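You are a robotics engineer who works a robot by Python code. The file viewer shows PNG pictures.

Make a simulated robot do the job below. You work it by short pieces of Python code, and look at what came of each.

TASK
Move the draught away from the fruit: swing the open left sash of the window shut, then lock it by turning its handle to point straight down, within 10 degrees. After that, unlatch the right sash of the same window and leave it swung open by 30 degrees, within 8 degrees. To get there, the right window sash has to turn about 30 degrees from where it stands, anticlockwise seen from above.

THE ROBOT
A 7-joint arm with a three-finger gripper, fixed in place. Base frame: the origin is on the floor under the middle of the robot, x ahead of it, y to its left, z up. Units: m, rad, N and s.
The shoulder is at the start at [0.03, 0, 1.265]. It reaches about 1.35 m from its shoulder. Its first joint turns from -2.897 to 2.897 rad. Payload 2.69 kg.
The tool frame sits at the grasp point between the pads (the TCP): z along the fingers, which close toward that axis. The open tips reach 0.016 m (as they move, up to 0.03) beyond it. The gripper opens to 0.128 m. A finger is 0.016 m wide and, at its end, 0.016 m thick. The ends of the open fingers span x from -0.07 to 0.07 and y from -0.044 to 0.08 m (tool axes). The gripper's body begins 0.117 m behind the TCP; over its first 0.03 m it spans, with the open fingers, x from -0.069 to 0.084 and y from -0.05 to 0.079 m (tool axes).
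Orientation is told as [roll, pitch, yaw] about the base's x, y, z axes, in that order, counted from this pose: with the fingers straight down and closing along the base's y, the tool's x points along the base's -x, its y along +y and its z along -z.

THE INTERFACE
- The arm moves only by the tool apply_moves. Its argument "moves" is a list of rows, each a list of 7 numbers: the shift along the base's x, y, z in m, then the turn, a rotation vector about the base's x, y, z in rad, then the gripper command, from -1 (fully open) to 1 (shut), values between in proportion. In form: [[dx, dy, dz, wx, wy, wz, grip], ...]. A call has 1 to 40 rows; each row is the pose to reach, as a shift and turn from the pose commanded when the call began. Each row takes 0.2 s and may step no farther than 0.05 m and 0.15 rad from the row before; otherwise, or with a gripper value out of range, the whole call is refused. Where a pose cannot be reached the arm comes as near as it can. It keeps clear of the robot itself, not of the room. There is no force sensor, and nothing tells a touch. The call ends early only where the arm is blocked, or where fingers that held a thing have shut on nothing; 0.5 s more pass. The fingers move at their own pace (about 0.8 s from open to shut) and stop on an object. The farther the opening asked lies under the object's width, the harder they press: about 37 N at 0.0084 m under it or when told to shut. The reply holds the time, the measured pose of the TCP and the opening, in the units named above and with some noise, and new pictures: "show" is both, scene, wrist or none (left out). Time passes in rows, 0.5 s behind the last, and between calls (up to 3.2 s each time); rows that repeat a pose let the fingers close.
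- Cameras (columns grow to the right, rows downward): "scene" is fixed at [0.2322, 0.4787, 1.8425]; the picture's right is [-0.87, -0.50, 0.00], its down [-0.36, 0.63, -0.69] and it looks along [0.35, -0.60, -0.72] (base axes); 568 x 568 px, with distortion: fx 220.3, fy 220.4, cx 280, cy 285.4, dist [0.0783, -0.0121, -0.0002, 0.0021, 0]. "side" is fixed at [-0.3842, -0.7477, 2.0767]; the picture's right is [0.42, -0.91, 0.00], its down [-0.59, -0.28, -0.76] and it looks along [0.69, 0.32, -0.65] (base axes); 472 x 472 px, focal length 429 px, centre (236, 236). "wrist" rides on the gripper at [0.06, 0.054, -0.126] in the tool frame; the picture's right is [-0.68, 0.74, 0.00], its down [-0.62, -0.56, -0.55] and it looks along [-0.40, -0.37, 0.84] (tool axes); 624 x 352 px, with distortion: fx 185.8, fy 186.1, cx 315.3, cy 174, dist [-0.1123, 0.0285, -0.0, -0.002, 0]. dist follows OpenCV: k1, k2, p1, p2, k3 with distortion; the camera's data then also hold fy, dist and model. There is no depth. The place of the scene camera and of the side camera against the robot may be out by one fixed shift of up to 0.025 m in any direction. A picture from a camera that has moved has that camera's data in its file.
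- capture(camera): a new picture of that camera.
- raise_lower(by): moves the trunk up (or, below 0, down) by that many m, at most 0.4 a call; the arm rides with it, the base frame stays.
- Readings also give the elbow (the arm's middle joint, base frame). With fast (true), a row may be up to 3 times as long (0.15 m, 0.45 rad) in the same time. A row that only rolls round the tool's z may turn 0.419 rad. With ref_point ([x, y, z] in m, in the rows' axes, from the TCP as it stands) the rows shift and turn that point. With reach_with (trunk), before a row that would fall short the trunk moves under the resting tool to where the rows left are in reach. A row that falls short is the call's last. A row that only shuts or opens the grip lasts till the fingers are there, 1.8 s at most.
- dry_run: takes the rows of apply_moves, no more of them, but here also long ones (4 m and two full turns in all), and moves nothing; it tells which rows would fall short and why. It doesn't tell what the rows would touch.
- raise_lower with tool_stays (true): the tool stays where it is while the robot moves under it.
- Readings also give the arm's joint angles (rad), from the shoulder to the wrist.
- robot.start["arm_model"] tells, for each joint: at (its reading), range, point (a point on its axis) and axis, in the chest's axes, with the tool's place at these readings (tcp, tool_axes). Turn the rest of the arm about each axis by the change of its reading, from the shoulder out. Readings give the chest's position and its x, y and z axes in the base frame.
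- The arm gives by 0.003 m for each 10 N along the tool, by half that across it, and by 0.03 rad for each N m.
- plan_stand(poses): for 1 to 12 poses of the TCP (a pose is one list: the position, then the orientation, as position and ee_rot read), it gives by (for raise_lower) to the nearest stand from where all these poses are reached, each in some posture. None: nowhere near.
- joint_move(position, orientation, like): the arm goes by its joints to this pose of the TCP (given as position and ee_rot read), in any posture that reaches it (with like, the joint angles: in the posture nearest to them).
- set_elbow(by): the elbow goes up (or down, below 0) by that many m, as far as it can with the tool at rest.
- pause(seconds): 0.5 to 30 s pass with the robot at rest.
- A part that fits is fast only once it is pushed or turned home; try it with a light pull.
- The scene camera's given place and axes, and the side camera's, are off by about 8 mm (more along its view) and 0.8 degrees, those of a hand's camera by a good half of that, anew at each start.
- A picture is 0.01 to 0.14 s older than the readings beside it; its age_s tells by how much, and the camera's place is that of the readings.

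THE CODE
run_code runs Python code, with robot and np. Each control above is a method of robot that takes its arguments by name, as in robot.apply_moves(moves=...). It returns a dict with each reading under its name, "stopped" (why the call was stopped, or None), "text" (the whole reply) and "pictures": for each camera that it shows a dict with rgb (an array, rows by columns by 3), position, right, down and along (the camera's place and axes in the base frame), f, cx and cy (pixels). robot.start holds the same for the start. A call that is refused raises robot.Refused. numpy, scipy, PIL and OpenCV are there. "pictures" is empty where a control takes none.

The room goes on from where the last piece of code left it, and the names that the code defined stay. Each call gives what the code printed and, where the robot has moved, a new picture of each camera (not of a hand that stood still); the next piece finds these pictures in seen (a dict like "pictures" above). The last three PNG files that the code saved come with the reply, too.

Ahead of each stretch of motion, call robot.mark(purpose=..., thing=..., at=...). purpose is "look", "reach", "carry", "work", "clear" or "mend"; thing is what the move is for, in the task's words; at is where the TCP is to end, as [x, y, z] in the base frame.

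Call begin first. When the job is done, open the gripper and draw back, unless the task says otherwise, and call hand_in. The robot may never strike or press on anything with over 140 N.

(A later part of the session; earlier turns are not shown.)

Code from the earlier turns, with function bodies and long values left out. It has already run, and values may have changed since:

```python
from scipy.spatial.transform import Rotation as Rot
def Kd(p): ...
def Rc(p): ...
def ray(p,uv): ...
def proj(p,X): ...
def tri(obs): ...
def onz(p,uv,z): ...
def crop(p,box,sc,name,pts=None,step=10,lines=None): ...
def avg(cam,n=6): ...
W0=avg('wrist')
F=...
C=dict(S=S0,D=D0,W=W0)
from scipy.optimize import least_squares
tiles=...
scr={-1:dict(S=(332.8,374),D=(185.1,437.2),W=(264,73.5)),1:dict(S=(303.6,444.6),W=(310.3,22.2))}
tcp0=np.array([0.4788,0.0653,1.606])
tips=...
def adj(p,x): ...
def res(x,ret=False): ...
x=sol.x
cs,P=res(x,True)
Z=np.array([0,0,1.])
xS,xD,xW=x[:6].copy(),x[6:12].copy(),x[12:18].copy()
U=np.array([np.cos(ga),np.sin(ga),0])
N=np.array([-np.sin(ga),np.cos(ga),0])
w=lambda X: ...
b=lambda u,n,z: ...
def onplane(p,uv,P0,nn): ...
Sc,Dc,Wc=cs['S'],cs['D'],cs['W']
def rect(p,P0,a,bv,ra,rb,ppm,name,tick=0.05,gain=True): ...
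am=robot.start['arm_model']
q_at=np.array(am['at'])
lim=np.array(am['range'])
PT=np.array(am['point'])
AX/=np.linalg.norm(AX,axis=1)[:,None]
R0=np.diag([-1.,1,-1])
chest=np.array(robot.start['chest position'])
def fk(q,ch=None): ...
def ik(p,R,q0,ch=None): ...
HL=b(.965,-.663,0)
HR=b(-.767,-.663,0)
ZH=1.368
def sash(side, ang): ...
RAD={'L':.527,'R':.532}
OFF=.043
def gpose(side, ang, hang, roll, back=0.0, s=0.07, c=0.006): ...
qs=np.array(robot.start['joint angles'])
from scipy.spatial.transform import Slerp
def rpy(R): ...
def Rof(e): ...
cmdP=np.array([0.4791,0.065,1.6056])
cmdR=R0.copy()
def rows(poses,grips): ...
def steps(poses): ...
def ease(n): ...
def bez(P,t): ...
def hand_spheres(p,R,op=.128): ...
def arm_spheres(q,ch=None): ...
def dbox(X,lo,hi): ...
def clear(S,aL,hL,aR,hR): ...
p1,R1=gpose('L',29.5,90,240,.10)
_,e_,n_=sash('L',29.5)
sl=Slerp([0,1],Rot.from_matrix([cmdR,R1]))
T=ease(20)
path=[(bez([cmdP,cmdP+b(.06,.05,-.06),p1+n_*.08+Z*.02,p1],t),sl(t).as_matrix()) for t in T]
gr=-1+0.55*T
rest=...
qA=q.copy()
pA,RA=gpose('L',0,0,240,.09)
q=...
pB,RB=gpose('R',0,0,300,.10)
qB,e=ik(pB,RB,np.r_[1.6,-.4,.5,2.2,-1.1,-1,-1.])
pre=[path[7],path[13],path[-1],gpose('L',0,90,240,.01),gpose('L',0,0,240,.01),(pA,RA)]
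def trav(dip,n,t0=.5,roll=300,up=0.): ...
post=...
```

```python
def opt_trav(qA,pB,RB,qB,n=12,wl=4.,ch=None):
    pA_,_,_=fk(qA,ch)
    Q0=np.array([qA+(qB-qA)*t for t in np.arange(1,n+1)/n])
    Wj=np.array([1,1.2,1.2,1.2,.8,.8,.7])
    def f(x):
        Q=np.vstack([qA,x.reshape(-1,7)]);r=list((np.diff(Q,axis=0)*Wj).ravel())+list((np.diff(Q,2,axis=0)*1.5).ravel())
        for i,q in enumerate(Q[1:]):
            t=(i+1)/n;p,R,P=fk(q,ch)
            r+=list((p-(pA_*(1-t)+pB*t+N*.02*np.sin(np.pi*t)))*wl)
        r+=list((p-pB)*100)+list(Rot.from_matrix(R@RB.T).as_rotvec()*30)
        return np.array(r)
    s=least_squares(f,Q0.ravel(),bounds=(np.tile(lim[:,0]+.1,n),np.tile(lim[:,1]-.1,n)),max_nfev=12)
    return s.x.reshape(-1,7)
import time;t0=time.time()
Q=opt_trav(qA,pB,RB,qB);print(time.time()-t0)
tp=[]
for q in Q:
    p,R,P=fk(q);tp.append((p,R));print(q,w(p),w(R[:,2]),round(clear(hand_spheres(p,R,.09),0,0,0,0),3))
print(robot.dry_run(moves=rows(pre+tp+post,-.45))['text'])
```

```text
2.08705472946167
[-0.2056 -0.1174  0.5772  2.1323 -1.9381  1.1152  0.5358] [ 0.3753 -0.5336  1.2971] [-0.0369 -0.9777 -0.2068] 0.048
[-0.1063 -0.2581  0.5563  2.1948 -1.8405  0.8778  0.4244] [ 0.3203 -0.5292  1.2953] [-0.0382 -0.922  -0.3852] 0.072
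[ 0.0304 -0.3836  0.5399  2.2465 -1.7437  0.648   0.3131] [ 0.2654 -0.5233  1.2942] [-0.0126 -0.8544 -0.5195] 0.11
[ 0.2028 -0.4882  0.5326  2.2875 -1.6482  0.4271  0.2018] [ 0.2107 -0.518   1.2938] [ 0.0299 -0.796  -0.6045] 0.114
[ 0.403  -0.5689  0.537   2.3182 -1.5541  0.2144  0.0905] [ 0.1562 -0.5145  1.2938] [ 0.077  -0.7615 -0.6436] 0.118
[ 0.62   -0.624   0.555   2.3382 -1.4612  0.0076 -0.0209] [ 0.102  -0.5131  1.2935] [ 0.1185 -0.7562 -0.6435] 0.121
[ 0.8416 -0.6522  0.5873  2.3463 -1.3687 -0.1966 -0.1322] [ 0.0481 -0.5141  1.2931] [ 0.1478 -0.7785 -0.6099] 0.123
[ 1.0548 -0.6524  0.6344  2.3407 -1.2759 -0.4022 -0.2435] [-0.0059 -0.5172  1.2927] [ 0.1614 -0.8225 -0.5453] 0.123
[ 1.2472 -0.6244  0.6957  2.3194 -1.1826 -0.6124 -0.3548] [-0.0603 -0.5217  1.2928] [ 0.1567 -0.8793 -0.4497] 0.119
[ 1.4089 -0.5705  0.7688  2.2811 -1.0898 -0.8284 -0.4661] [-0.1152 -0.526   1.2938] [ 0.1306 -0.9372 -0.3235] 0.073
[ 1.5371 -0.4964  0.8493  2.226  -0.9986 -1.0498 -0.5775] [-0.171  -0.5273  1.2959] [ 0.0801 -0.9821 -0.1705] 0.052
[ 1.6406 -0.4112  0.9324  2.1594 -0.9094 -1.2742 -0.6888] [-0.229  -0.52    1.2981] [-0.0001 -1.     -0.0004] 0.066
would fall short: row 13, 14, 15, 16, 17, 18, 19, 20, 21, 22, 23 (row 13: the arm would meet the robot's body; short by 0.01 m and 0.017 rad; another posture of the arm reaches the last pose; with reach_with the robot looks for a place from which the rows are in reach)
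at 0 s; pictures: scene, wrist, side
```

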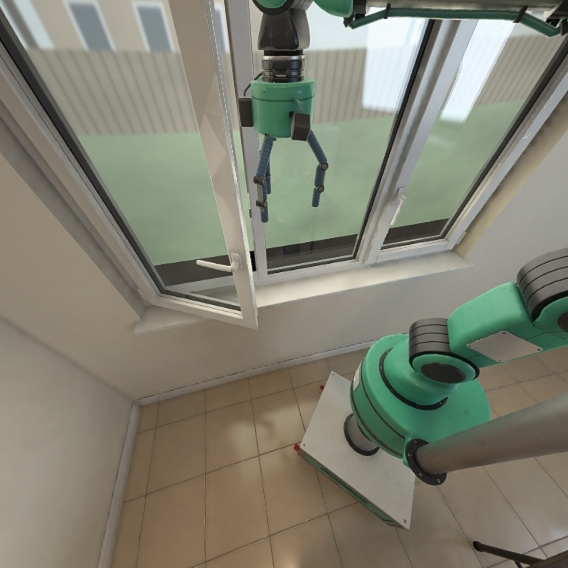

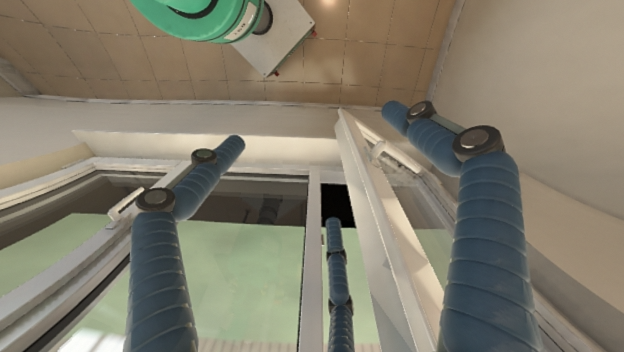

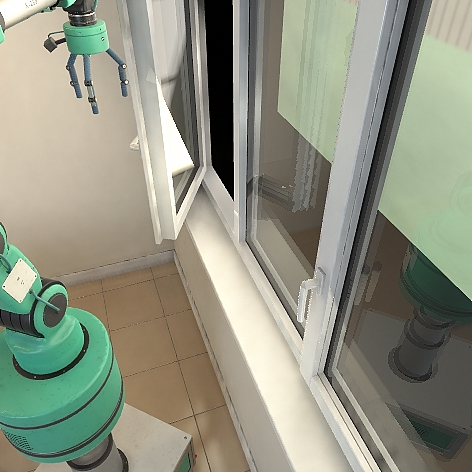

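```python
for z in(.8,.9,1.0,1.1): print(z,onz(Sc,(425,460),z))
def opt_trav(qA,pB,RB,qB,n=12,wl=4.,ch=None,q2min=-.4,up=0.,out=.0):
    pA_,_,_=fk(qA,ch)
    Q0=np.array([qA+(qB-qA)*t for t in np.arange(1,n+1)/n])
    Wj=np.array([1,1.2,1.2,1.2,.8,.8,.7])
    def f(x):
        Q=np.vstack([qA,x.reshape(-1,7)]);r=list((np.diff(Q,axis=0)*Wj).ravel())+list((np.diff(Q,2,axis=0)*1.5).ravel())
        for i,q in enumerate(Q[1:]):
            t=(i+1)/n;p,R,P=fk(q,ch)
            r+=list((p-(pA_*(1-t)+pB*t+(N*out+Z*up)*np.sin(np.pi*t)))*wl)+[3*max(0,q2min-q[1])]
        r+=list((p-pB)*100)+list(Rot.from_matrix(R@RB.T).as_rotvec()*30)
        return np.array(r)
    s=least_squares(f,Q0.ravel(),bounds=(np.tile(lim[:,0]+.1,n),np.tile(lim[:,1]-.1,n)),max_nfev=12)
    return s.x.reshape(-1,7)
for kw in(dict(q2min=-.35,out=-.02),dict(q2min=-.35,out=-.02,up=.08)):
    Q=opt_trav(qA,pB,RB,qB,**kw);tp=[]
    for q in Q:
        p,R,P=fk(q);tp.append((p,R));print(q,w(p),w(R[:,2]),round(clear(hand_spheres(p,R,.09),0,0,0,0),3))
    print(kw,robot.dry_run(moves=rows(pre+tp+post,-.45))['text'])
```

```text
0.8 [-0.1324  0.1101  0.8   ]
0.9 [-0.0963  0.1451  0.9   ]
1.0 [-0.0602  0.1801  1.    ]
1.1 [-0.0241  0.2151  1.1   ]
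[-0.1909 -0.0749  0.5324  2.1371 -1.9349  1.1131  0.527 ] [ 0.3756 -0.5441  1.2966] [-0.053  -0.976  -0.2112] 0.036
[-0.0785 -0.1717  0.4677  2.2046 -1.8345  0.8718  0.4069] [ 0.3206 -0.5488  1.2949] [-0.0658 -0.9158 -0.3963] 0.058
[ 0.0683 -0.2518  0.4087  2.2618 -1.7353  0.6355  0.2868] [ 0.2658 -0.5506  1.294 ] [-0.0435 -0.8411 -0.5392] 0.083
[ 0.246  -0.3101  0.3603  2.3092 -1.6378  0.4045  0.1668] [ 0.2113 -0.5518  1.2936] [ 0.0055 -0.7737 -0.6335] 0.08
[ 0.446  -0.3449  0.3262  2.3479 -1.5418  0.1784  0.0467] [ 0.1571 -0.5532  1.2926] [ 0.0695 -0.7294 -0.6806] 0.079
[ 0.6578 -0.3579  0.3106  2.3786 -1.4469 -0.0441 -0.0734] [ 0.1029 -0.5546  1.2905] [ 0.136  -0.7161 -0.6846] 0.079
[ 0.8707 -0.3597  0.3176  2.4022 -1.3524 -0.2639 -0.1935] [ 0.0482 -0.5542  1.2897] [ 0.1924 -0.7392 -0.6454] 0.081
[ 1.0738 -0.3522  0.3474  2.4175 -1.2576 -0.4817 -0.3136] [-0.0063 -0.5517  1.2911] [ 0.2244 -0.7933 -0.566 ] 0.086
[ 1.2571 -0.326   0.3959  2.4212 -1.1624 -0.6988 -0.4337] [-0.0607 -0.5481  1.2926] [ 0.2229 -0.8624 -0.4545] 0.092
[ 1.4124 -0.278   0.4572  2.4109 -1.0675 -0.9167 -0.5537] [-0.1155 -0.5435  1.2941] [ 0.1846 -0.93   -0.3177] 0.061
[ 1.5376 -0.2121  0.5253  2.3864 -0.9742 -1.1358 -0.6738] [-0.1711 -0.5358  1.2961] [ 0.11   -0.9805 -0.163 ] 0.042
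[ 1.6407 -0.1364  0.5956  2.3518 -0.8828 -1.3557 -0.7939] [-0.229  -0.52    1.2981] [-0.     -1.     -0.0004] 0.066
{'q2min': -0.35, 'out': -0.02} every row is in reach
[-0.1901 -0.085   0.497   2.1521 -1.9359  1.1128  0.5251] [ 0.3761 -0.5448  1.3174] [-0.0478 -0.9795 -0.1956] 0.036
[-0.0766 -0.1898  0.3972  2.2328 -1.8374  0.8704  0.4031] [ 0.3213 -0.5503  1.3347] [-0.0475 -0.9308 -0.3623] 0.056
[ 0.0718 -0.2736  0.3054  2.3002 -1.7412  0.6311  0.2811] [ 0.2667 -0.553   1.3501] [-0.0118 -0.8748 -0.4844] 0.082
[ 0.2519 -0.3298  0.2283  2.3548 -1.6476  0.3954  0.1592] [ 0.2126 -0.5557  1.3617] [ 0.0431 -0.828  -0.5591] 0.078
[ 0.4547 -0.357   0.1729  2.3973 -1.5562  0.1627  0.0372] [ 0.1587 -0.5592  1.3673] [ 0.1029 -0.7986 -0.593 ] 0.073
[ 0.669  -0.365   0.1468  2.4296 -1.4658 -0.0671 -0.0848] [ 0.1041 -0.5618  1.3676] [ 0.1596 -0.791  -0.5906] 0.071
[ 0.8836 -0.3643  0.1549  2.4526 -1.3746 -0.293  -0.2068] [ 0.0487 -0.5611  1.3649] [ 0.2051 -0.8081 -0.5522] 0.073
[ 1.0872 -0.353   0.1951  2.4653 -1.2811 -0.5143 -0.3288] [-0.0064 -0.5575  1.3595] [ 0.2303 -0.8461 -0.4807] 0.078
[ 1.2692 -0.3168  0.2583  2.4656 -1.1838 -0.7317 -0.4507] [-0.0614 -0.5532  1.3495] [ 0.2287 -0.8949 -0.3833] 0.085
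[ 1.4219 -0.2526  0.3344  2.4584 -1.0828 -0.9468 -0.5727] [-0.1159 -0.5463  1.3339] [ 0.1935 -0.9442 -0.2665] 0.059
[ 1.5428 -0.1656  0.417   2.4371 -0.9803 -1.1607 -0.6947] [-0.1714 -0.5369  1.3167] [ 0.1183 -0.9838 -0.1349] 0.04
[ 1.6407 -0.0665  0.5014  2.405  -0.8782 -1.3742 -0.8167] [-0.229  -0.52    1.2981] [-0.     -1.     -0.0005] 0.066
{'q2min': -0.35, 'out': -0.02, 'up': 0.08} would fall short: row 13, 14, 15, 16, 17, 18, 19, 20, 21, 22, 23 (row 13: the arm would meet the robot's body; short by 0.021 m and 0.035 rad; another posture of the arm reaches the last pose; with reach_with the robot looks for a place from which the rows are in reach)
at 0 s; pictures: scene, wrist, side
```

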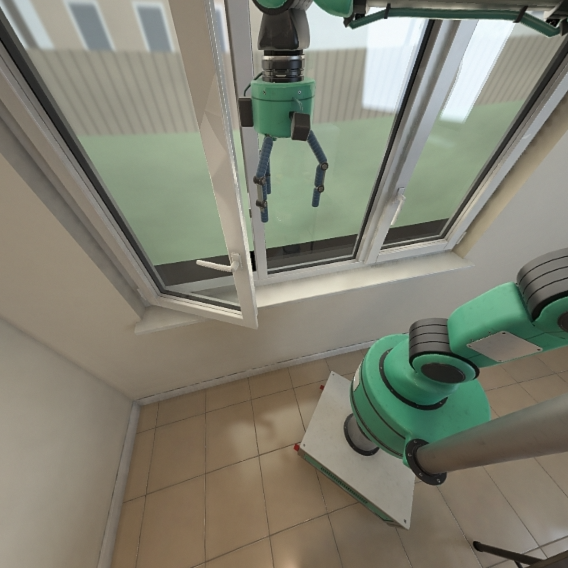

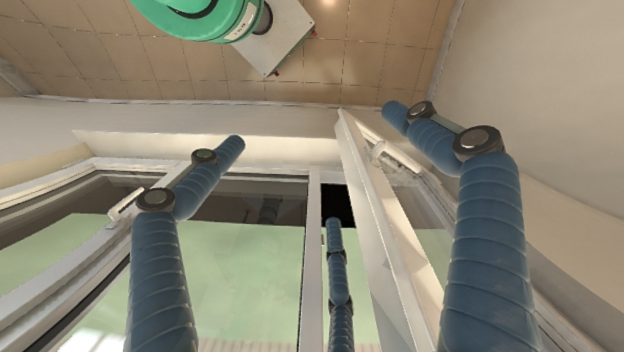

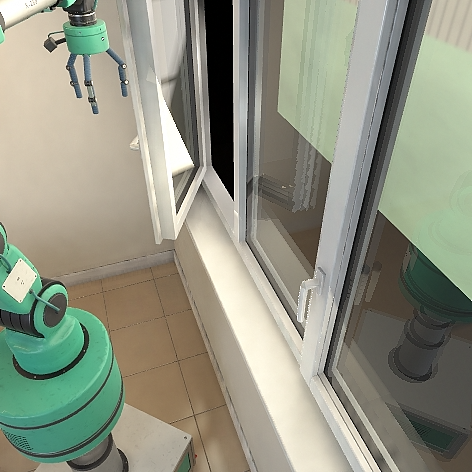

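```python
log=[]
def go(poses,grips,show='none'):
    global cmdP,cmdR,last
    r=robot.apply_moves(moves=rows(poses,grips),show=show);last=r;log.append(r)
    print(r['text'])
    if r['stopped']: print('STOPPED',r['stopped']);cmdP=np.array(r['position']);cmdR=Rof(r['ee_rot'])
    else: cmdP,cmdR=poses[-1][0].copy(),poses[-1][1].copy()
    print('wall',w(r['position']),'err',w(np.array(r['position'])-poses[-1][0]),w(Rot.from_matrix(Rof(r['ee_rot'])@poses[-1][1].T).as_rotvec()))
    return r
robot.mark(purpose='reach',thing='handle of the left sash',at=[float(v) for v in gpose('L',29.5,90,240,.01)[0]])
r=go(path,gr)
W1=avg('wrist');S1=avg('scene');D1=avg('side')
# mount correction of the hand camera, in its own axes
xWl=np.r_[Rc(W0)@xW[:3],Rc(W0)@xW[3:]]
def wadj(p,xl=None):
    xl=xWl if xl is None else xl
    return adj(p,np.r_[Rc(p).T@xl[:3],Rc(p).T@xl[3:]])
def hmodel(side,ang,hang):
    H,e,n=sash(side,ang);h=np.radians(hang);l=-Z*np.cos(h)-e*np.sin(h);A=H+e*RAD[side]+Z*ZH
    return np.array([A,A+n*OFF,A+n*OFF+l*.07,A+n*OFF+l*.124])
M=proj(wadj(W1),hmodel('L',29.5,90))
crop(W1,(150,80,480,340),4,'a.png',pts=M,lines=[M],step=20)
```

```text
time: 4.5
position: [0.6732, 0.2311, 1.3632]
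ee_rot: [-1.566, -1.046, 0.27]
opening: 0.0948
joint angles: [-0.723, 0.353, 0.546, 1.381, -1.265, 1.906, 1.803]
elbow: [0.2803, 0.2225, 1.6603]
joints allow a turn about the tool's z of: [1.222, -4.887]
trunk travel left (down, up): [-0.212, 0.138]
chest position: [0.0011, 0.0004, 1.2644]
chest axes: [[1.0, 0.0004, -0.0001], [-0.0004, 1.0, -0.0001], [0.0001, 0.0001, 1.0]]
wall [ 0.6394 -0.3126  1.3632] err [0.0018 0.0009 0.0012] [ 0.0027 -0.0001  0.0036]
at 4 s; pictures: scene, wrist, side, a.png
```

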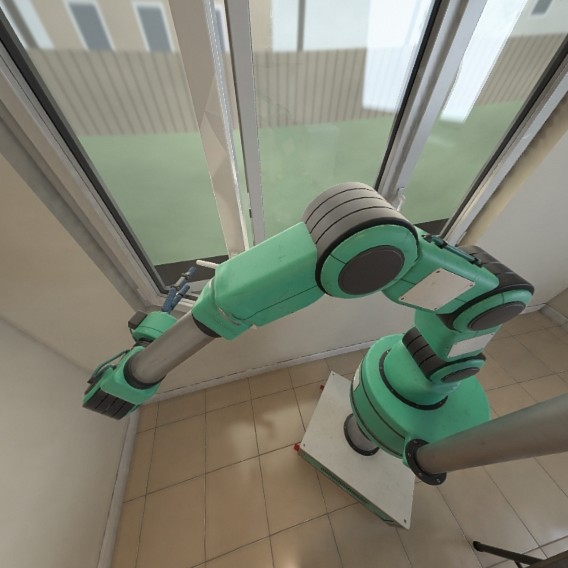

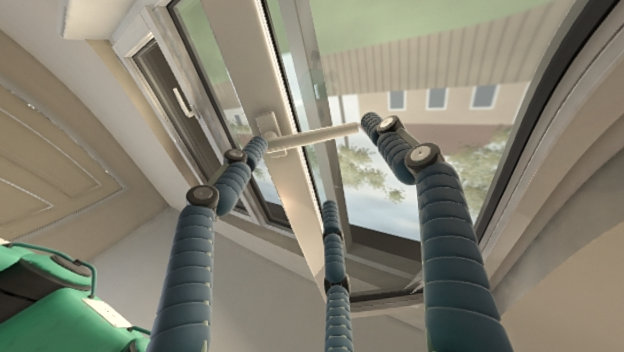

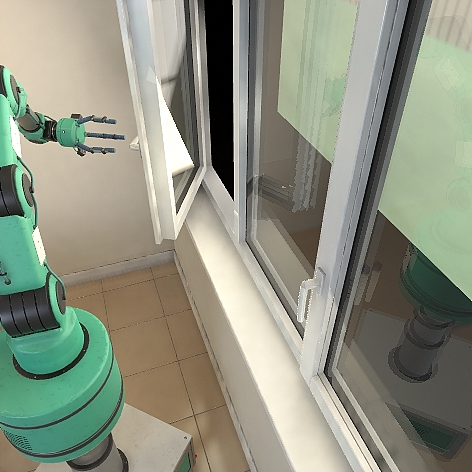

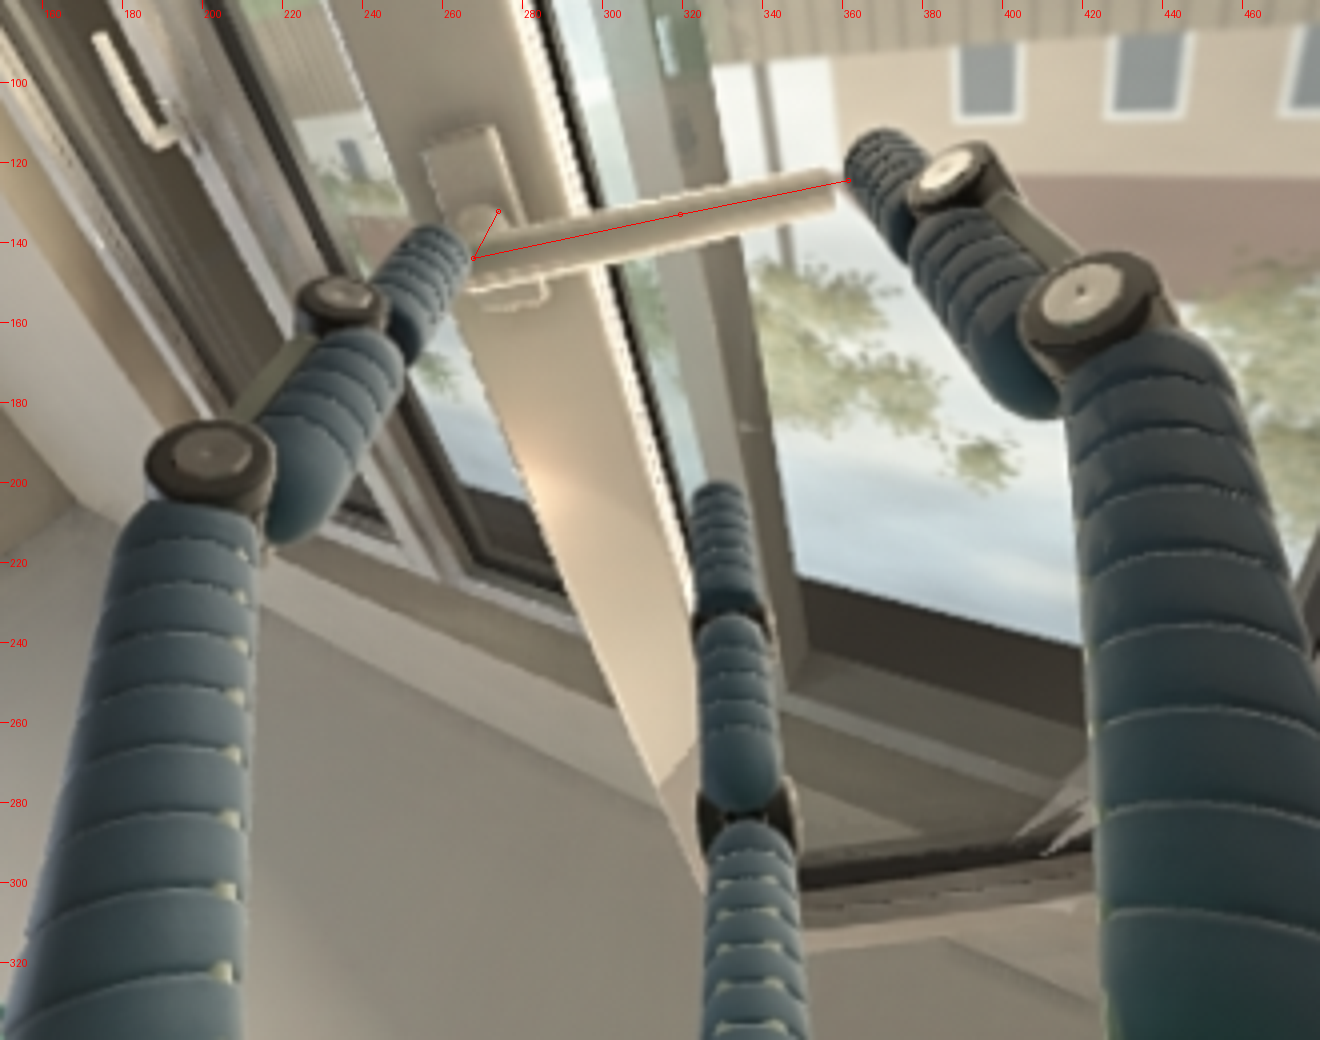

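```python
def pose_now(n=6):
    rs=[robot.capture(camera='side') for i in range(n)]
    return np.mean([r['position'] for r in rs],0),Rot.from_matrix([Rof(r['ee_rot']) for r in rs]).mean().as_matrix(),np.mean([r['opening'] for r in rs])
try:
    P1,Rr1,op1=pose_now();print(w(P1-cmdP),w(Rot.from_matrix(Rr1@cmdR.T).as_rotvec()),op1)
except Exception as ex:
    print(ex);P1,Rr1,op1=np.array(r['position']),Rof(r['ee_rot']),r['opening']
def finger_circles(p,R,op,zt):
    L=[]
    for a in(90,210,330):
        d=np.array([np.cos(np.radians(a)),np.sin(np.radians(a)),0])*(op/2+.008)
        for zz in(zt,zt-.025):
            L.append(np.array([p+R@(d+[.008*np.cos(t),.008*np.sin(t),zz]) for t in np.linspace(0,2*np.pi,25)]))
    return L
crop(W1,(215,95,405,245),7,'a.png',lines=[proj(wadj(W1),L) for L in finger_circles(P1,Rr1,op1,.024)])
crop(D1,(55,105,155,170),12,'b.png',lines=[proj(adj(D1,xD),L) for L in finger_circles(P1,Rr1,op1,.024)])
crop(S1,(140,245,230,325),12,'c.png',lines=[proj(adj(S1,xS),L) for L in finger_circles(P1,Rr1,op1,.024)])
```

```text
'position'
at 4 s; pictures: a.png, b.png, c.png
```

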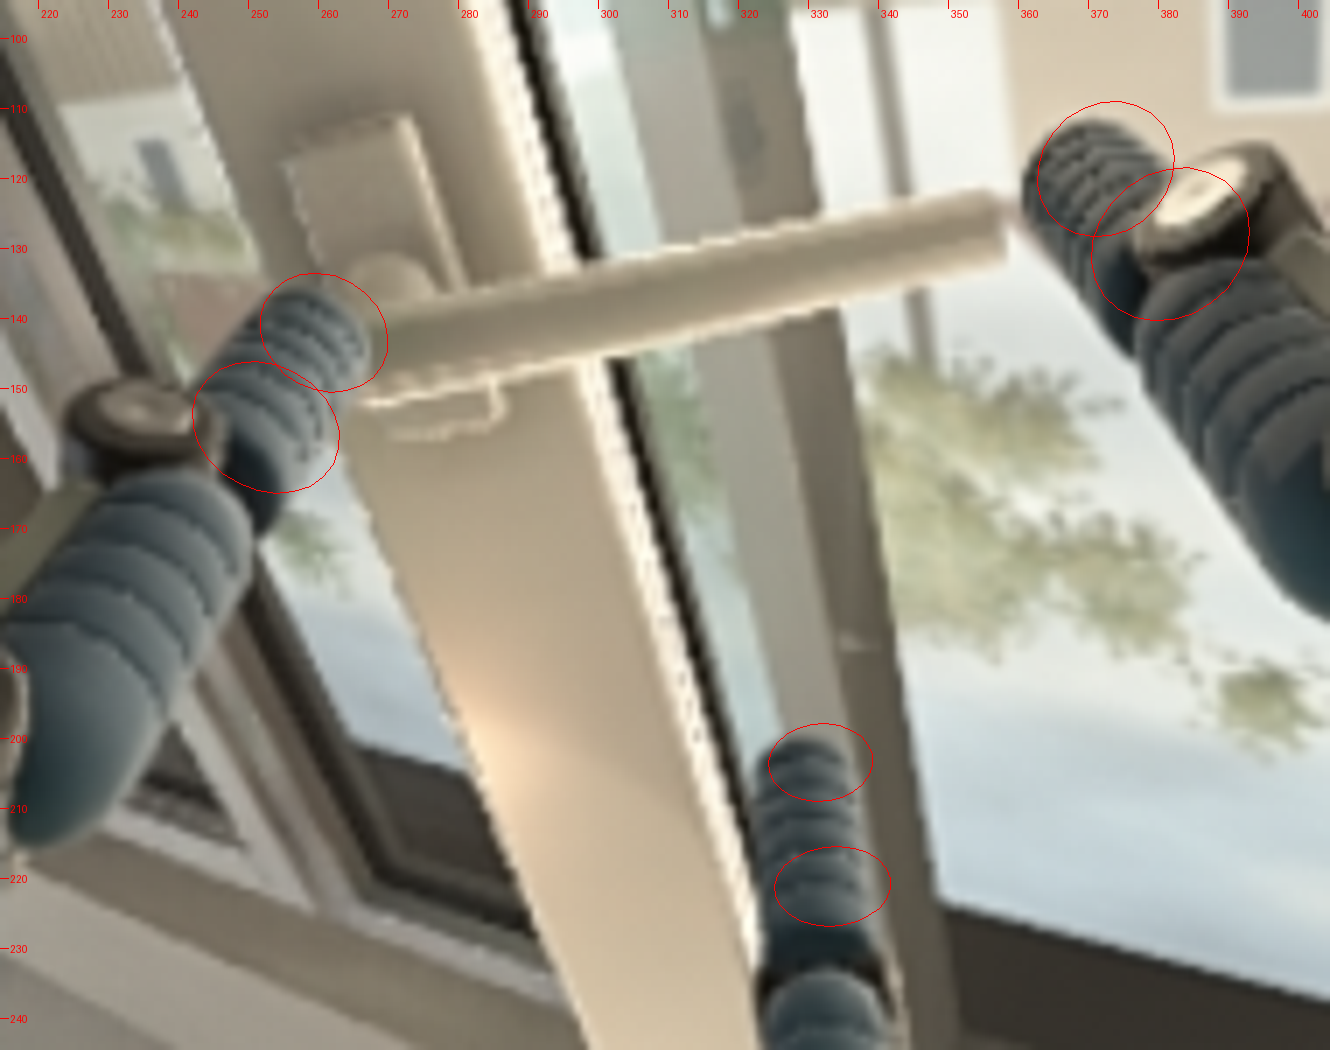

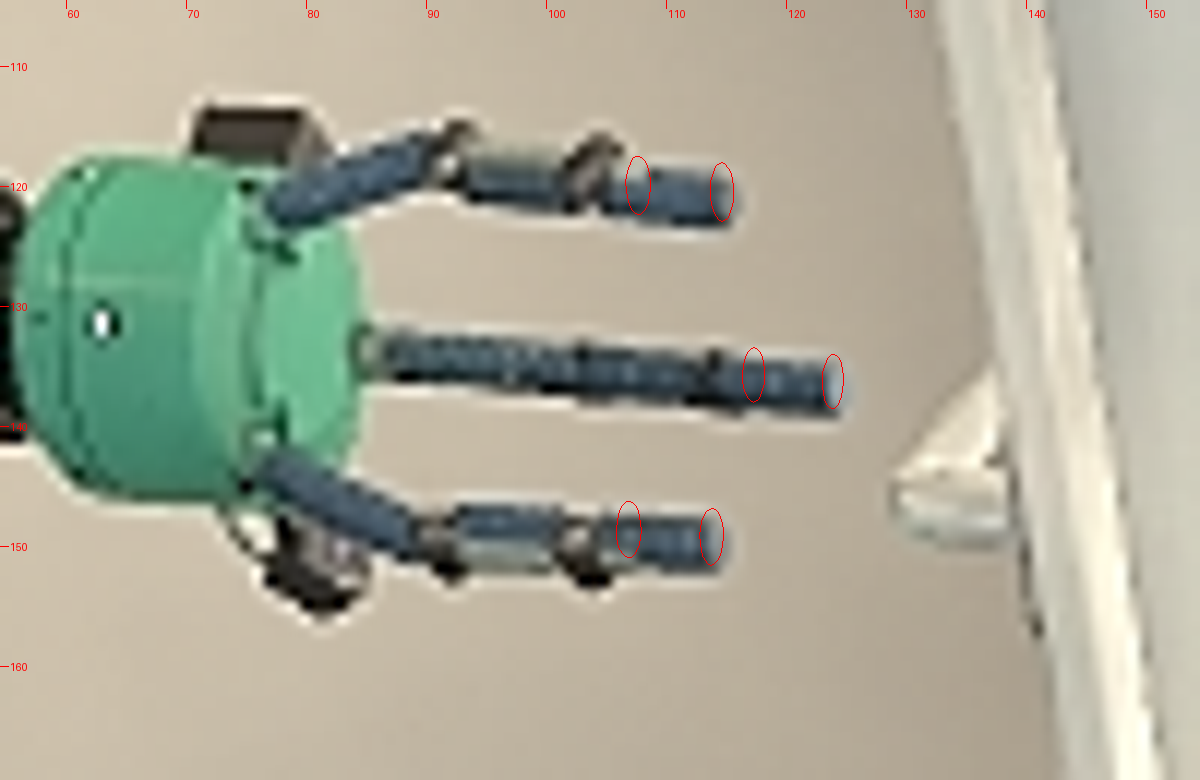

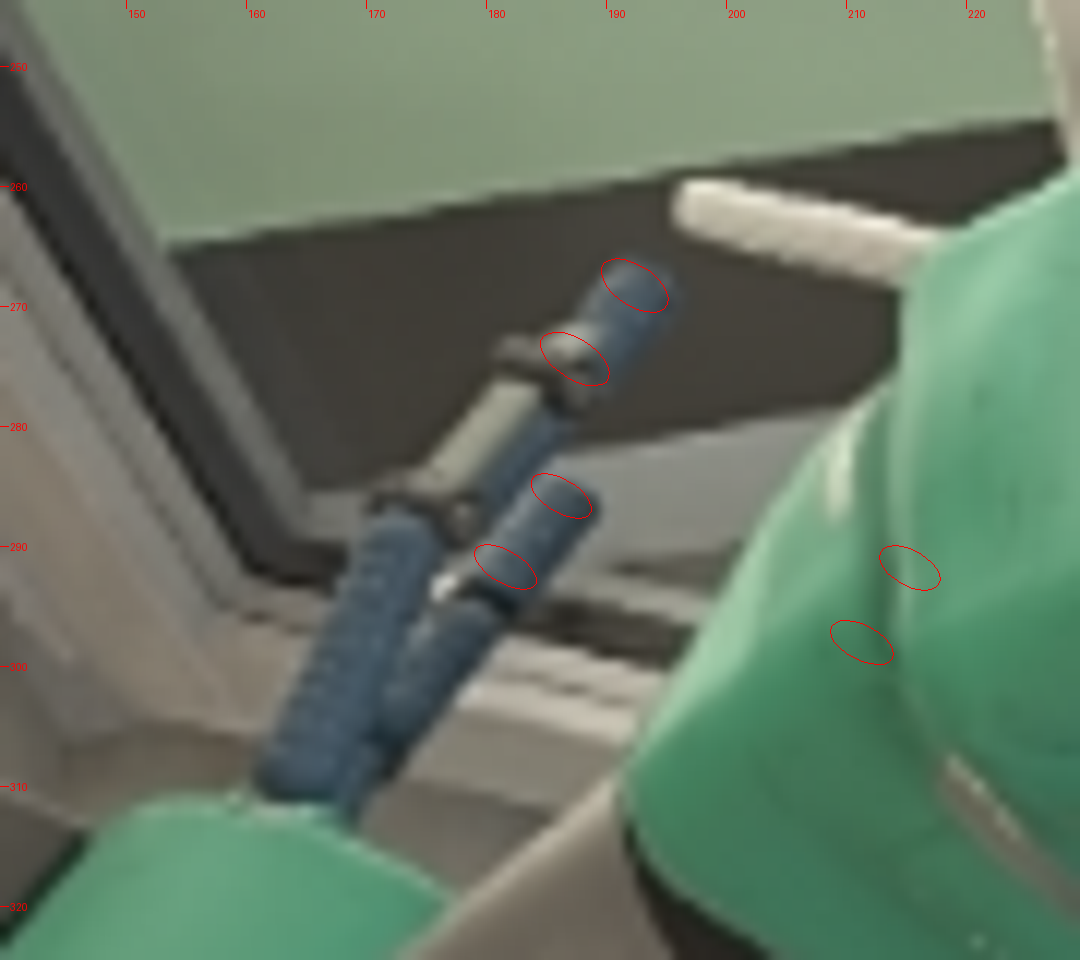

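```python
C.update(W1=W1,S1=S1,D1=D1)
# tool pose from the averaged hand-camera pose
camT=R0.T@(W0['position']-tcp0);camR=Rc(W0)@R0
print(camT)
def tool_from(Wp):
    R=Rot.from_matrix(Rc(Wp).T@camR).as_matrix();return Wp['position']-R@camT,R
Pt,Rt=tool_from(W1);print(w(Pt-cmdP),w(Rot.from_matrix(Rt@cmdR.T).as_rotvec()))
def tipc(p,R,op,zt): return [p+R@np.array([np.cos(np.radians(a))*(op/2+.008),np.sin(np.radians(a))*(op/2+.008),zt]) for a in(90,210,330)]
tc=tipc(P1,Rr1,op1,.024);print(proj(wadj(W1),tc),proj(adj(D1,xD),tc),proj(adj(S1,xS),tc))
uvW=proj(wadj(W1),tc)+[-2.5,2.2];uvD=proj(adj(D1,xD),tc)+[.4,.4];uvS=proj(adj(S1,xS),tc)+[.6,.1]
tc=tipc(Pt,Rt,op1,.024)
known=[(tcp0+t,o) for t,o in tips]+[(tc[i],dict(W1=uvW[i],D1=uvD[i],**({'S1':uvS[i]} if uvS[i][0]<200 else {}))) for i in range(3)]
F['Ltip']['W1']=(357.3,126.2);F['Rtip']['W1']=(174.2,88);F['Relbow']['W1']=(188.3,114)
F['Lplate_top']=dict(S=(234.8,253.3),W=(375.5,164),W1=(278.3,155.3))
F['Lelbow']['W1']=(265.5,146)
tiles['W'].pop((4,0),None)
def runBA():
    global xS,xD,xWl,cs,PF,xx
    names=[k for k in F if k not in('mullBR',)]
    X0=np.array([tri([(C[c],uv) for c,uv in F[k].items()])[0] for k in names])
    wn=[c for c in C if c[0]=='W'];k0=29+6*len(wn)
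    def res(x,ret=False):
        cs={c:(adj(C[c],x[:6]) if c[0]=='S' else adj(C[c],x[6:12]) if c[0]=='D' else adj(wadj(C[c],x[12:18]),x[29+6*wn.index(c):35+6*wn.index(c)])) for c in C}
        gx,gy,ga,gs,gs2,sx,sy,sz=x[18:26]; sh=x[26:29]; P=x[k0:].reshape(-1,3)
        u=np.array([np.cos(ga),np.sin(ga),0]);n=np.array([-np.sin(ga),np.cos(ga),0])
        r=[(gs-gs2)/.0003]
        for c in tiles:
            for (i,j),uv in tiles[c].items(): r+=list((proj(cs[c],np.array([gx,gy,0])-u*gs*i+n*gs2*j)[0]-uv)/0.4)
        for sg,o in scr.items():
            for c,uv in o.items(): r+=list((proj(cs[c],[sx,sg*sy,sz])[0]-uv)/0.3)
        for t,o in known:
            for c,uv in o.items(): r+=list((proj(cs[c],t)[0]-uv)/(1. if c[0]=='W' else 0.5))
        for k,X in zip(names,P):
            for c,uv in F[k].items(): r+=list((proj(cs[c],X)[0]-uv)/0.8)
        r+=list((x[29:k0].reshape(-1,6)/[.0005,.0005,.0005,.0015,.0015,.0015]).ravel())
        r+=list((x[0:3]-sh)/.008)+list((x[6:9]-sh)/.008)+list(sh/.015)+list(x[12:15]/.004)+list(x[3:6]/.012)+list(x[9:12]/.012)+list(x[15:18]/.008)
        if ret: return cs,P
        return np.array(r)
    s=least_squares(res,np.r_[xS,xD,xWl,x[18:29],np.zeros(6*len(wn)),X0.ravel()],loss='soft_l1',x_scale='jac',max_nfev=40);xx=s.x
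    xS,xD,xWl=xx[:6].copy(),xx[6:12].copy(),xx[12:18].copy()
    print(xx[:18].reshape(3,6),np.degrees(xx[20]),'rms',np.sqrt(np.mean(s.fun**2)),'max',abs(s.fun).max())
    cs,P=res(xx,True);PF=dict(zip(names,P))
    for k,X in PF.items(): print(k,w(X),{c:np.round(proj(cs[c],X)[0]-uv,1).tolist() for c,uv in F[k].items()})
runBA()
print(w(hmodel('L',29.5,90).T).T)
_,e_,n_=sash('L',29.5)
rect(cs['W1'],HL+n_*.008,e_,Z,(.36,.60),(1.45,1.29),4000,'a.png',.01)
rect(cs['W1'],HL+n_*.043,e_,Z,(.36,.60),(1.45,1.29),4000,'b.png',.01)
rect(cs['S'],HL+n_*.008,e_,Z,(.36,.60),(1.45,1.29),4000,'c.png',.01)
```

```text
[ 0.0608  0.0548 -0.1264]
[-0.0006  0.0021  0.0018] [ 0.0028 -0.0008  0.0067]
[[372.4974 118.9002]
 [331.747  203.5726]
 [260.7807 142.2523]] [[123.9183 136.2883]
 [114.673  120.4989]
 [113.8051 149.2265]] [[186.2822 285.842 ]
 [192.4064 268.3256]
 [215.3155 291.8491]]
[[ 0.0075 -0.0111 -0.0129  0.0144  0.0017  0.0207]
 [ 0.0087 -0.0032 -0.0129  0.0032  0.0008  0.0054]
 [-0.0015 -0.0033  0.0027 -0.0052 -0.0039 -0.0052]] 45.18208679608481 rms 0.5198265076903313 max 3.016568166348037
Lcorner [ 0.4783 -0.3851  0.9712] {'S': [0.1, 0.3], 'D': [0.1, -0.2], 'W': [-0.0, 0.0]}
Lelbow [ 0.5248 -0.365   1.3691] {'S': [0.1, -0.3], 'D': [-0.4, -0.0], 'W': [-0.4, -0.5], 'W1': [0.5, -0.1]}
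Ltip [ 0.6307 -0.4244  1.3679] {'S': [0.2, -0.0], 'W': [-0.5, -0.3], 'W1': [0.3, 0.2]}
Rtip [-0.2335 -0.6243  1.2439] {'S': [0.7, 0.4], 'D': [0.1, -0.5], 'W': [-0.0, 0.6], 'W1': [-0.6, -0.7]}
Relbow [-0.2325 -0.6229  1.3682] {'S': [0.5, 0.6], 'D': [0.5, -0.4], 'W': [0.3, -0.5], 'W1': [-0.2, 0.9]}
Rplate_top [-0.2332 -0.6606  1.4007] {'S': [0.0, 0.2], 'D': [-0.2, 0.2], 'W': [0.1, 0.9]}
sillR [-0.8164 -0.5392  0.9317] {'S': [0.0, -0.0], 'W': [0.0, -0.0]}
revealR [-0.7871 -0.5963  0.9384] {'S': [-0.3, 0.4], 'W': [-0.3, 0.2]}
RgasketBR [-0.6848 -0.6933  1.0391] {'S': [0.1, -0.2], 'W': [0.1, -0.1]}
Lin [ 0.531  -0.4156  1.0293] {'S': [-0.1, -0.0], 'W': [-0.1, -0.1]}
Rcorner [-0.2096 -0.6637  0.97  ] {'S': [-0.1, -0.1], 'D': [-0.0, 0.1]}
frameoutL [ 0.884  -0.736   1.0104] {'S': [-0.4, -1.4], 'D': [-0.3, 1.3]}
Lplate_top [ 0.5088 -0.3945  1.4015] {'S': [-0.1, -0.2], 'W': [-0.1, -0.2], 'W1': [0.1, -0.0]}
[[ 0.5063 -0.4035  1.368 ]
 [ 0.5275 -0.3661  1.368 ]
 [ 0.5884 -0.4005  1.368 ]
 [ 0.6354 -0.4271  1.368 ]]
at 4 s; pictures: a.png, b.png, c.png
```

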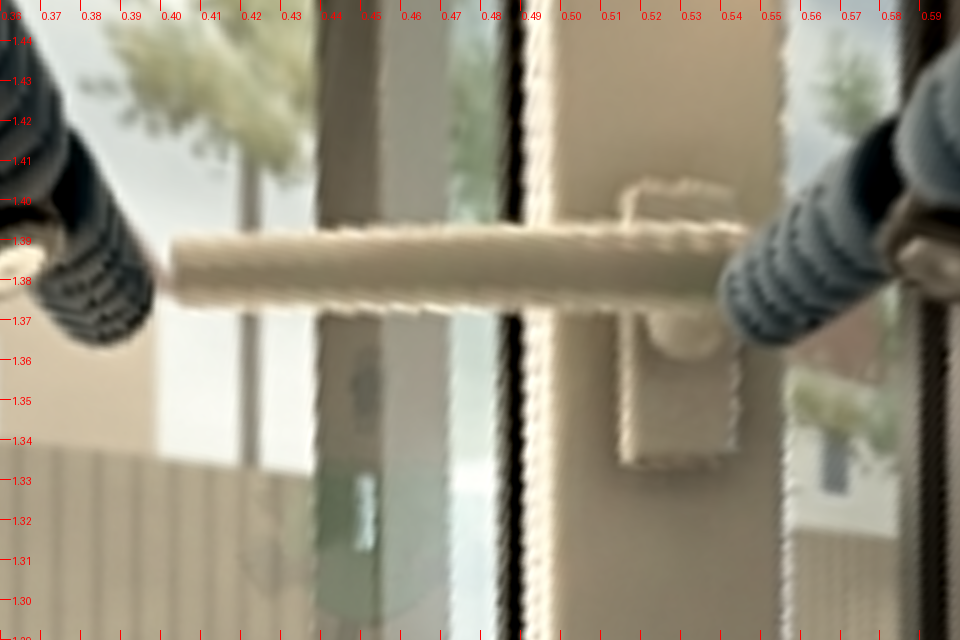

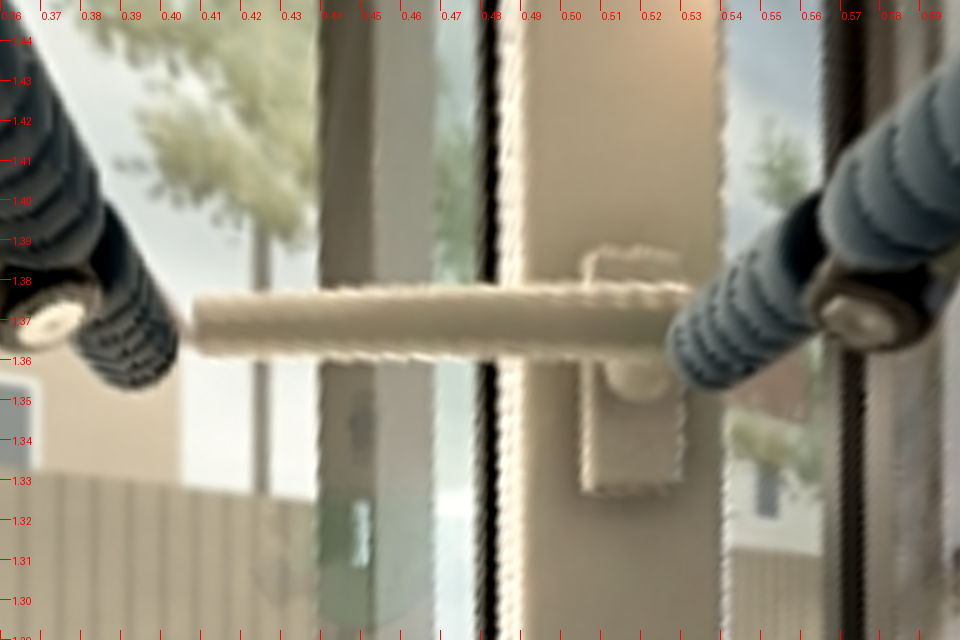

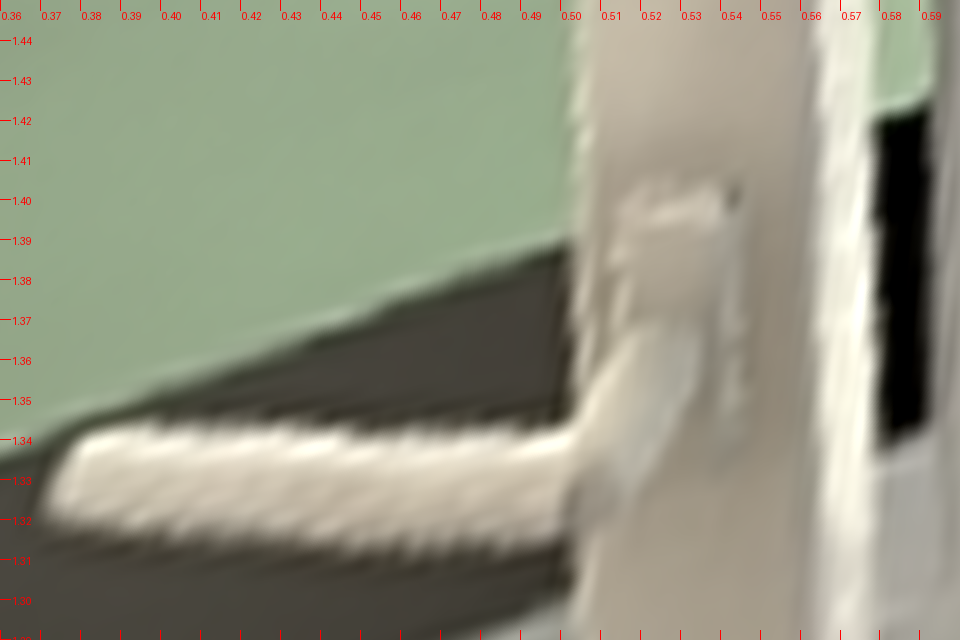

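```python
print('L hinge top',w(tri([(cs['S'],(137.8,289)),(cs['W'],(440.3,183.5))])[0]))
print('R hinge top',w(tri([(cs['S'],(464.7,232)),(cs['W'],(63.5,168.3))])[0]))
for uv in [(256.5,328.7),(230,322.8),(206,317.5),(180,311),(160,306)]: print(w(onz(cs['S'],uv,.971)))
for uv in [(366,264),(375,262),(443,249),(451,248)]: print(w(onz(cs['S'],uv,.971)))
print('sill front')
for uv in [(134.5,331),(258,306.5),(300,297.5),(389,280.2),(474.5,264.7)]: print(w(onz(cs['S'],uv,.94)))
print('mullion',w(tri([(cs['S'],(267,277.5)),(cs['D'],(238.7,241.8)),(cs['W'],(309,169))])[0]))
rect(cs['S'],Z*1.005,U,N,(1.05,-.4),(-.8,-.35),1000,'a.png',.05)
rect(cs['D'],Z*1.005,U,N,(1.05,-.4),(-.8,-.35),1000,'b.png',.05)
rect(cs['W'],Z*1.005,U,N,(1.05,-.4),(-.8,-.35),1000,'c.png',.05)
```

```text
L hinge top [ 0.9651 -0.6613  1.0777]
R hinge top [-0.7745 -0.6706  1.0743]
[ 0.4786 -0.3868  0.971 ]
[ 0.5912 -0.4479  0.971 ]
[ 0.6967 -0.5054  0.971 ]
[ 0.8147 -0.5747  0.971 ]
[ 0.9083 -0.63    0.971 ]
[-0.2087 -0.6616  0.971 ]
[-0.2661 -0.6645  0.971 ]
[-0.7028 -0.6693  0.971 ]
[-0.7518 -0.6655  0.971 ]
sill front
[ 1.0142 -0.5353  0.94  ]
[ 0.4486 -0.533   0.94  ]
[ 0.2243 -0.5376  0.94  ]
[-0.2869 -0.5381  0.94  ]
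[-0.8039 -0.5325  0.94  ]
mullion [ 0.367  -0.684   0.9797]
at 4 s; pictures: a.png, b.png, c.png
```

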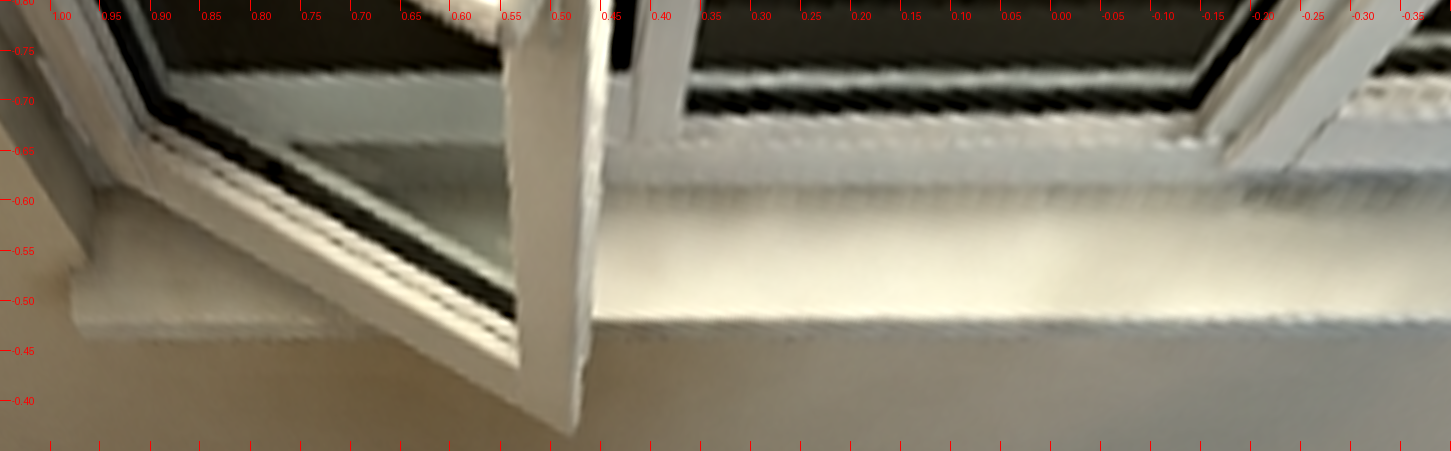

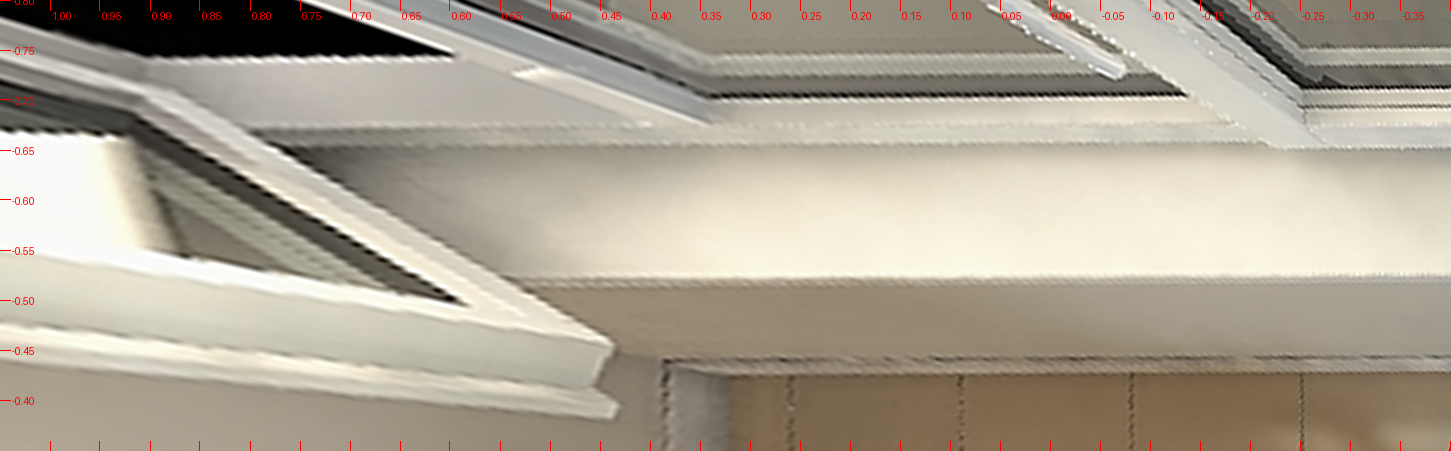

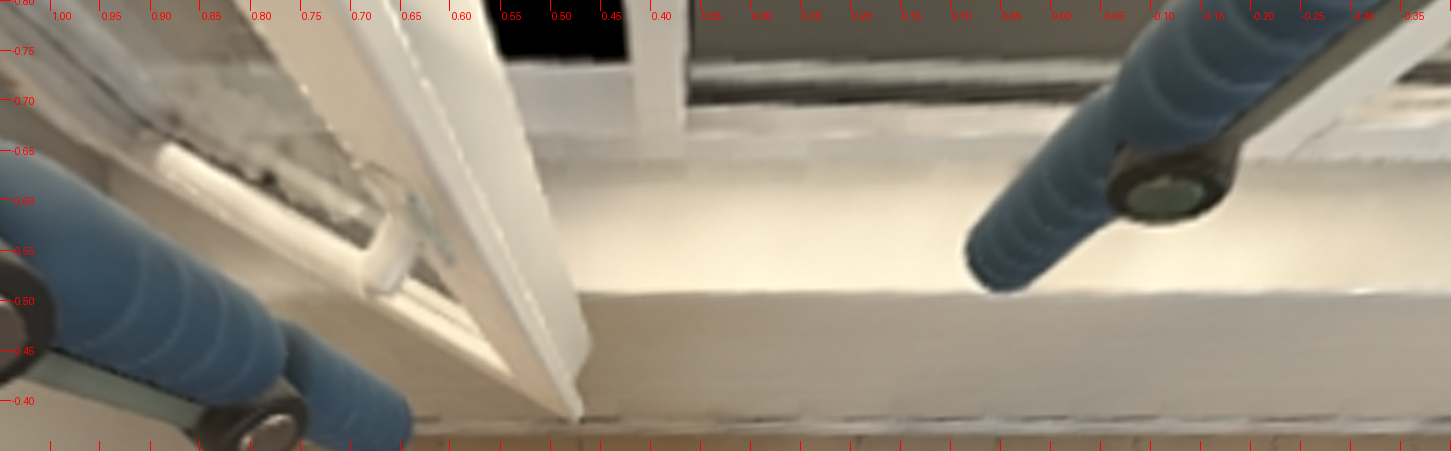

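```python
HL=b(.965,-.6625,0);RAD['L']=.529;ZH=1.368
pg,Rg=gpose('L',29.45,90,240,.009,c=.0055)
def line(p,R,n):
    sl=Slerp([0,1],Rot.from_matrix([cmdR,R]));return [(cmdP*(1-t)+p*t,sl(min(1,t)).as_matrix()) for t in ease(n)]
ps=line(pg,Rg,6)
r=go(ps+[ps[-1]],list(np.linspace(-.45,-.15,6))+[1])
W2=avg('wrist');S2=avg('scene');D2=avg('side')
M=proj(wadj(W2),hmodel('L',29.45,90))
crop(W2,(150,80,480,340),4,'a.png',pts=M,lines=[M],step=20)
crop(D2,(75,105,175,170),12,'b.png')
```

```text
time: 6.8
position: [0.6952, 0.1398, 1.3634]
ee_rot: [-1.57, -1.047, 0.269]
opening: 0.0263
joint angles: [-0.607, 0.283, 0.576, 1.459, -1.337, 1.815, 1.824]
elbow: [0.2913, 0.1787, 1.6753]
joints allow a turn about the tool's z of: [1.222, -4.887]
trunk travel left (down, up): [-0.212, 0.138]
chest position: [0.0011, 0.0003, 1.2644]
chest axes: [[1.0, 0.0004, -0.0001], [-0.0004, 1.0, 0.0], [0.0001, 0.0, 1.0]]
wall [ 0.5904 -0.3927  1.3634] err [-0.0004 -0.0012  0.0009] [ 0.0004 -0.     -0.0017]
at 7 s; pictures: scene, wrist, side, a.png, b.png
```

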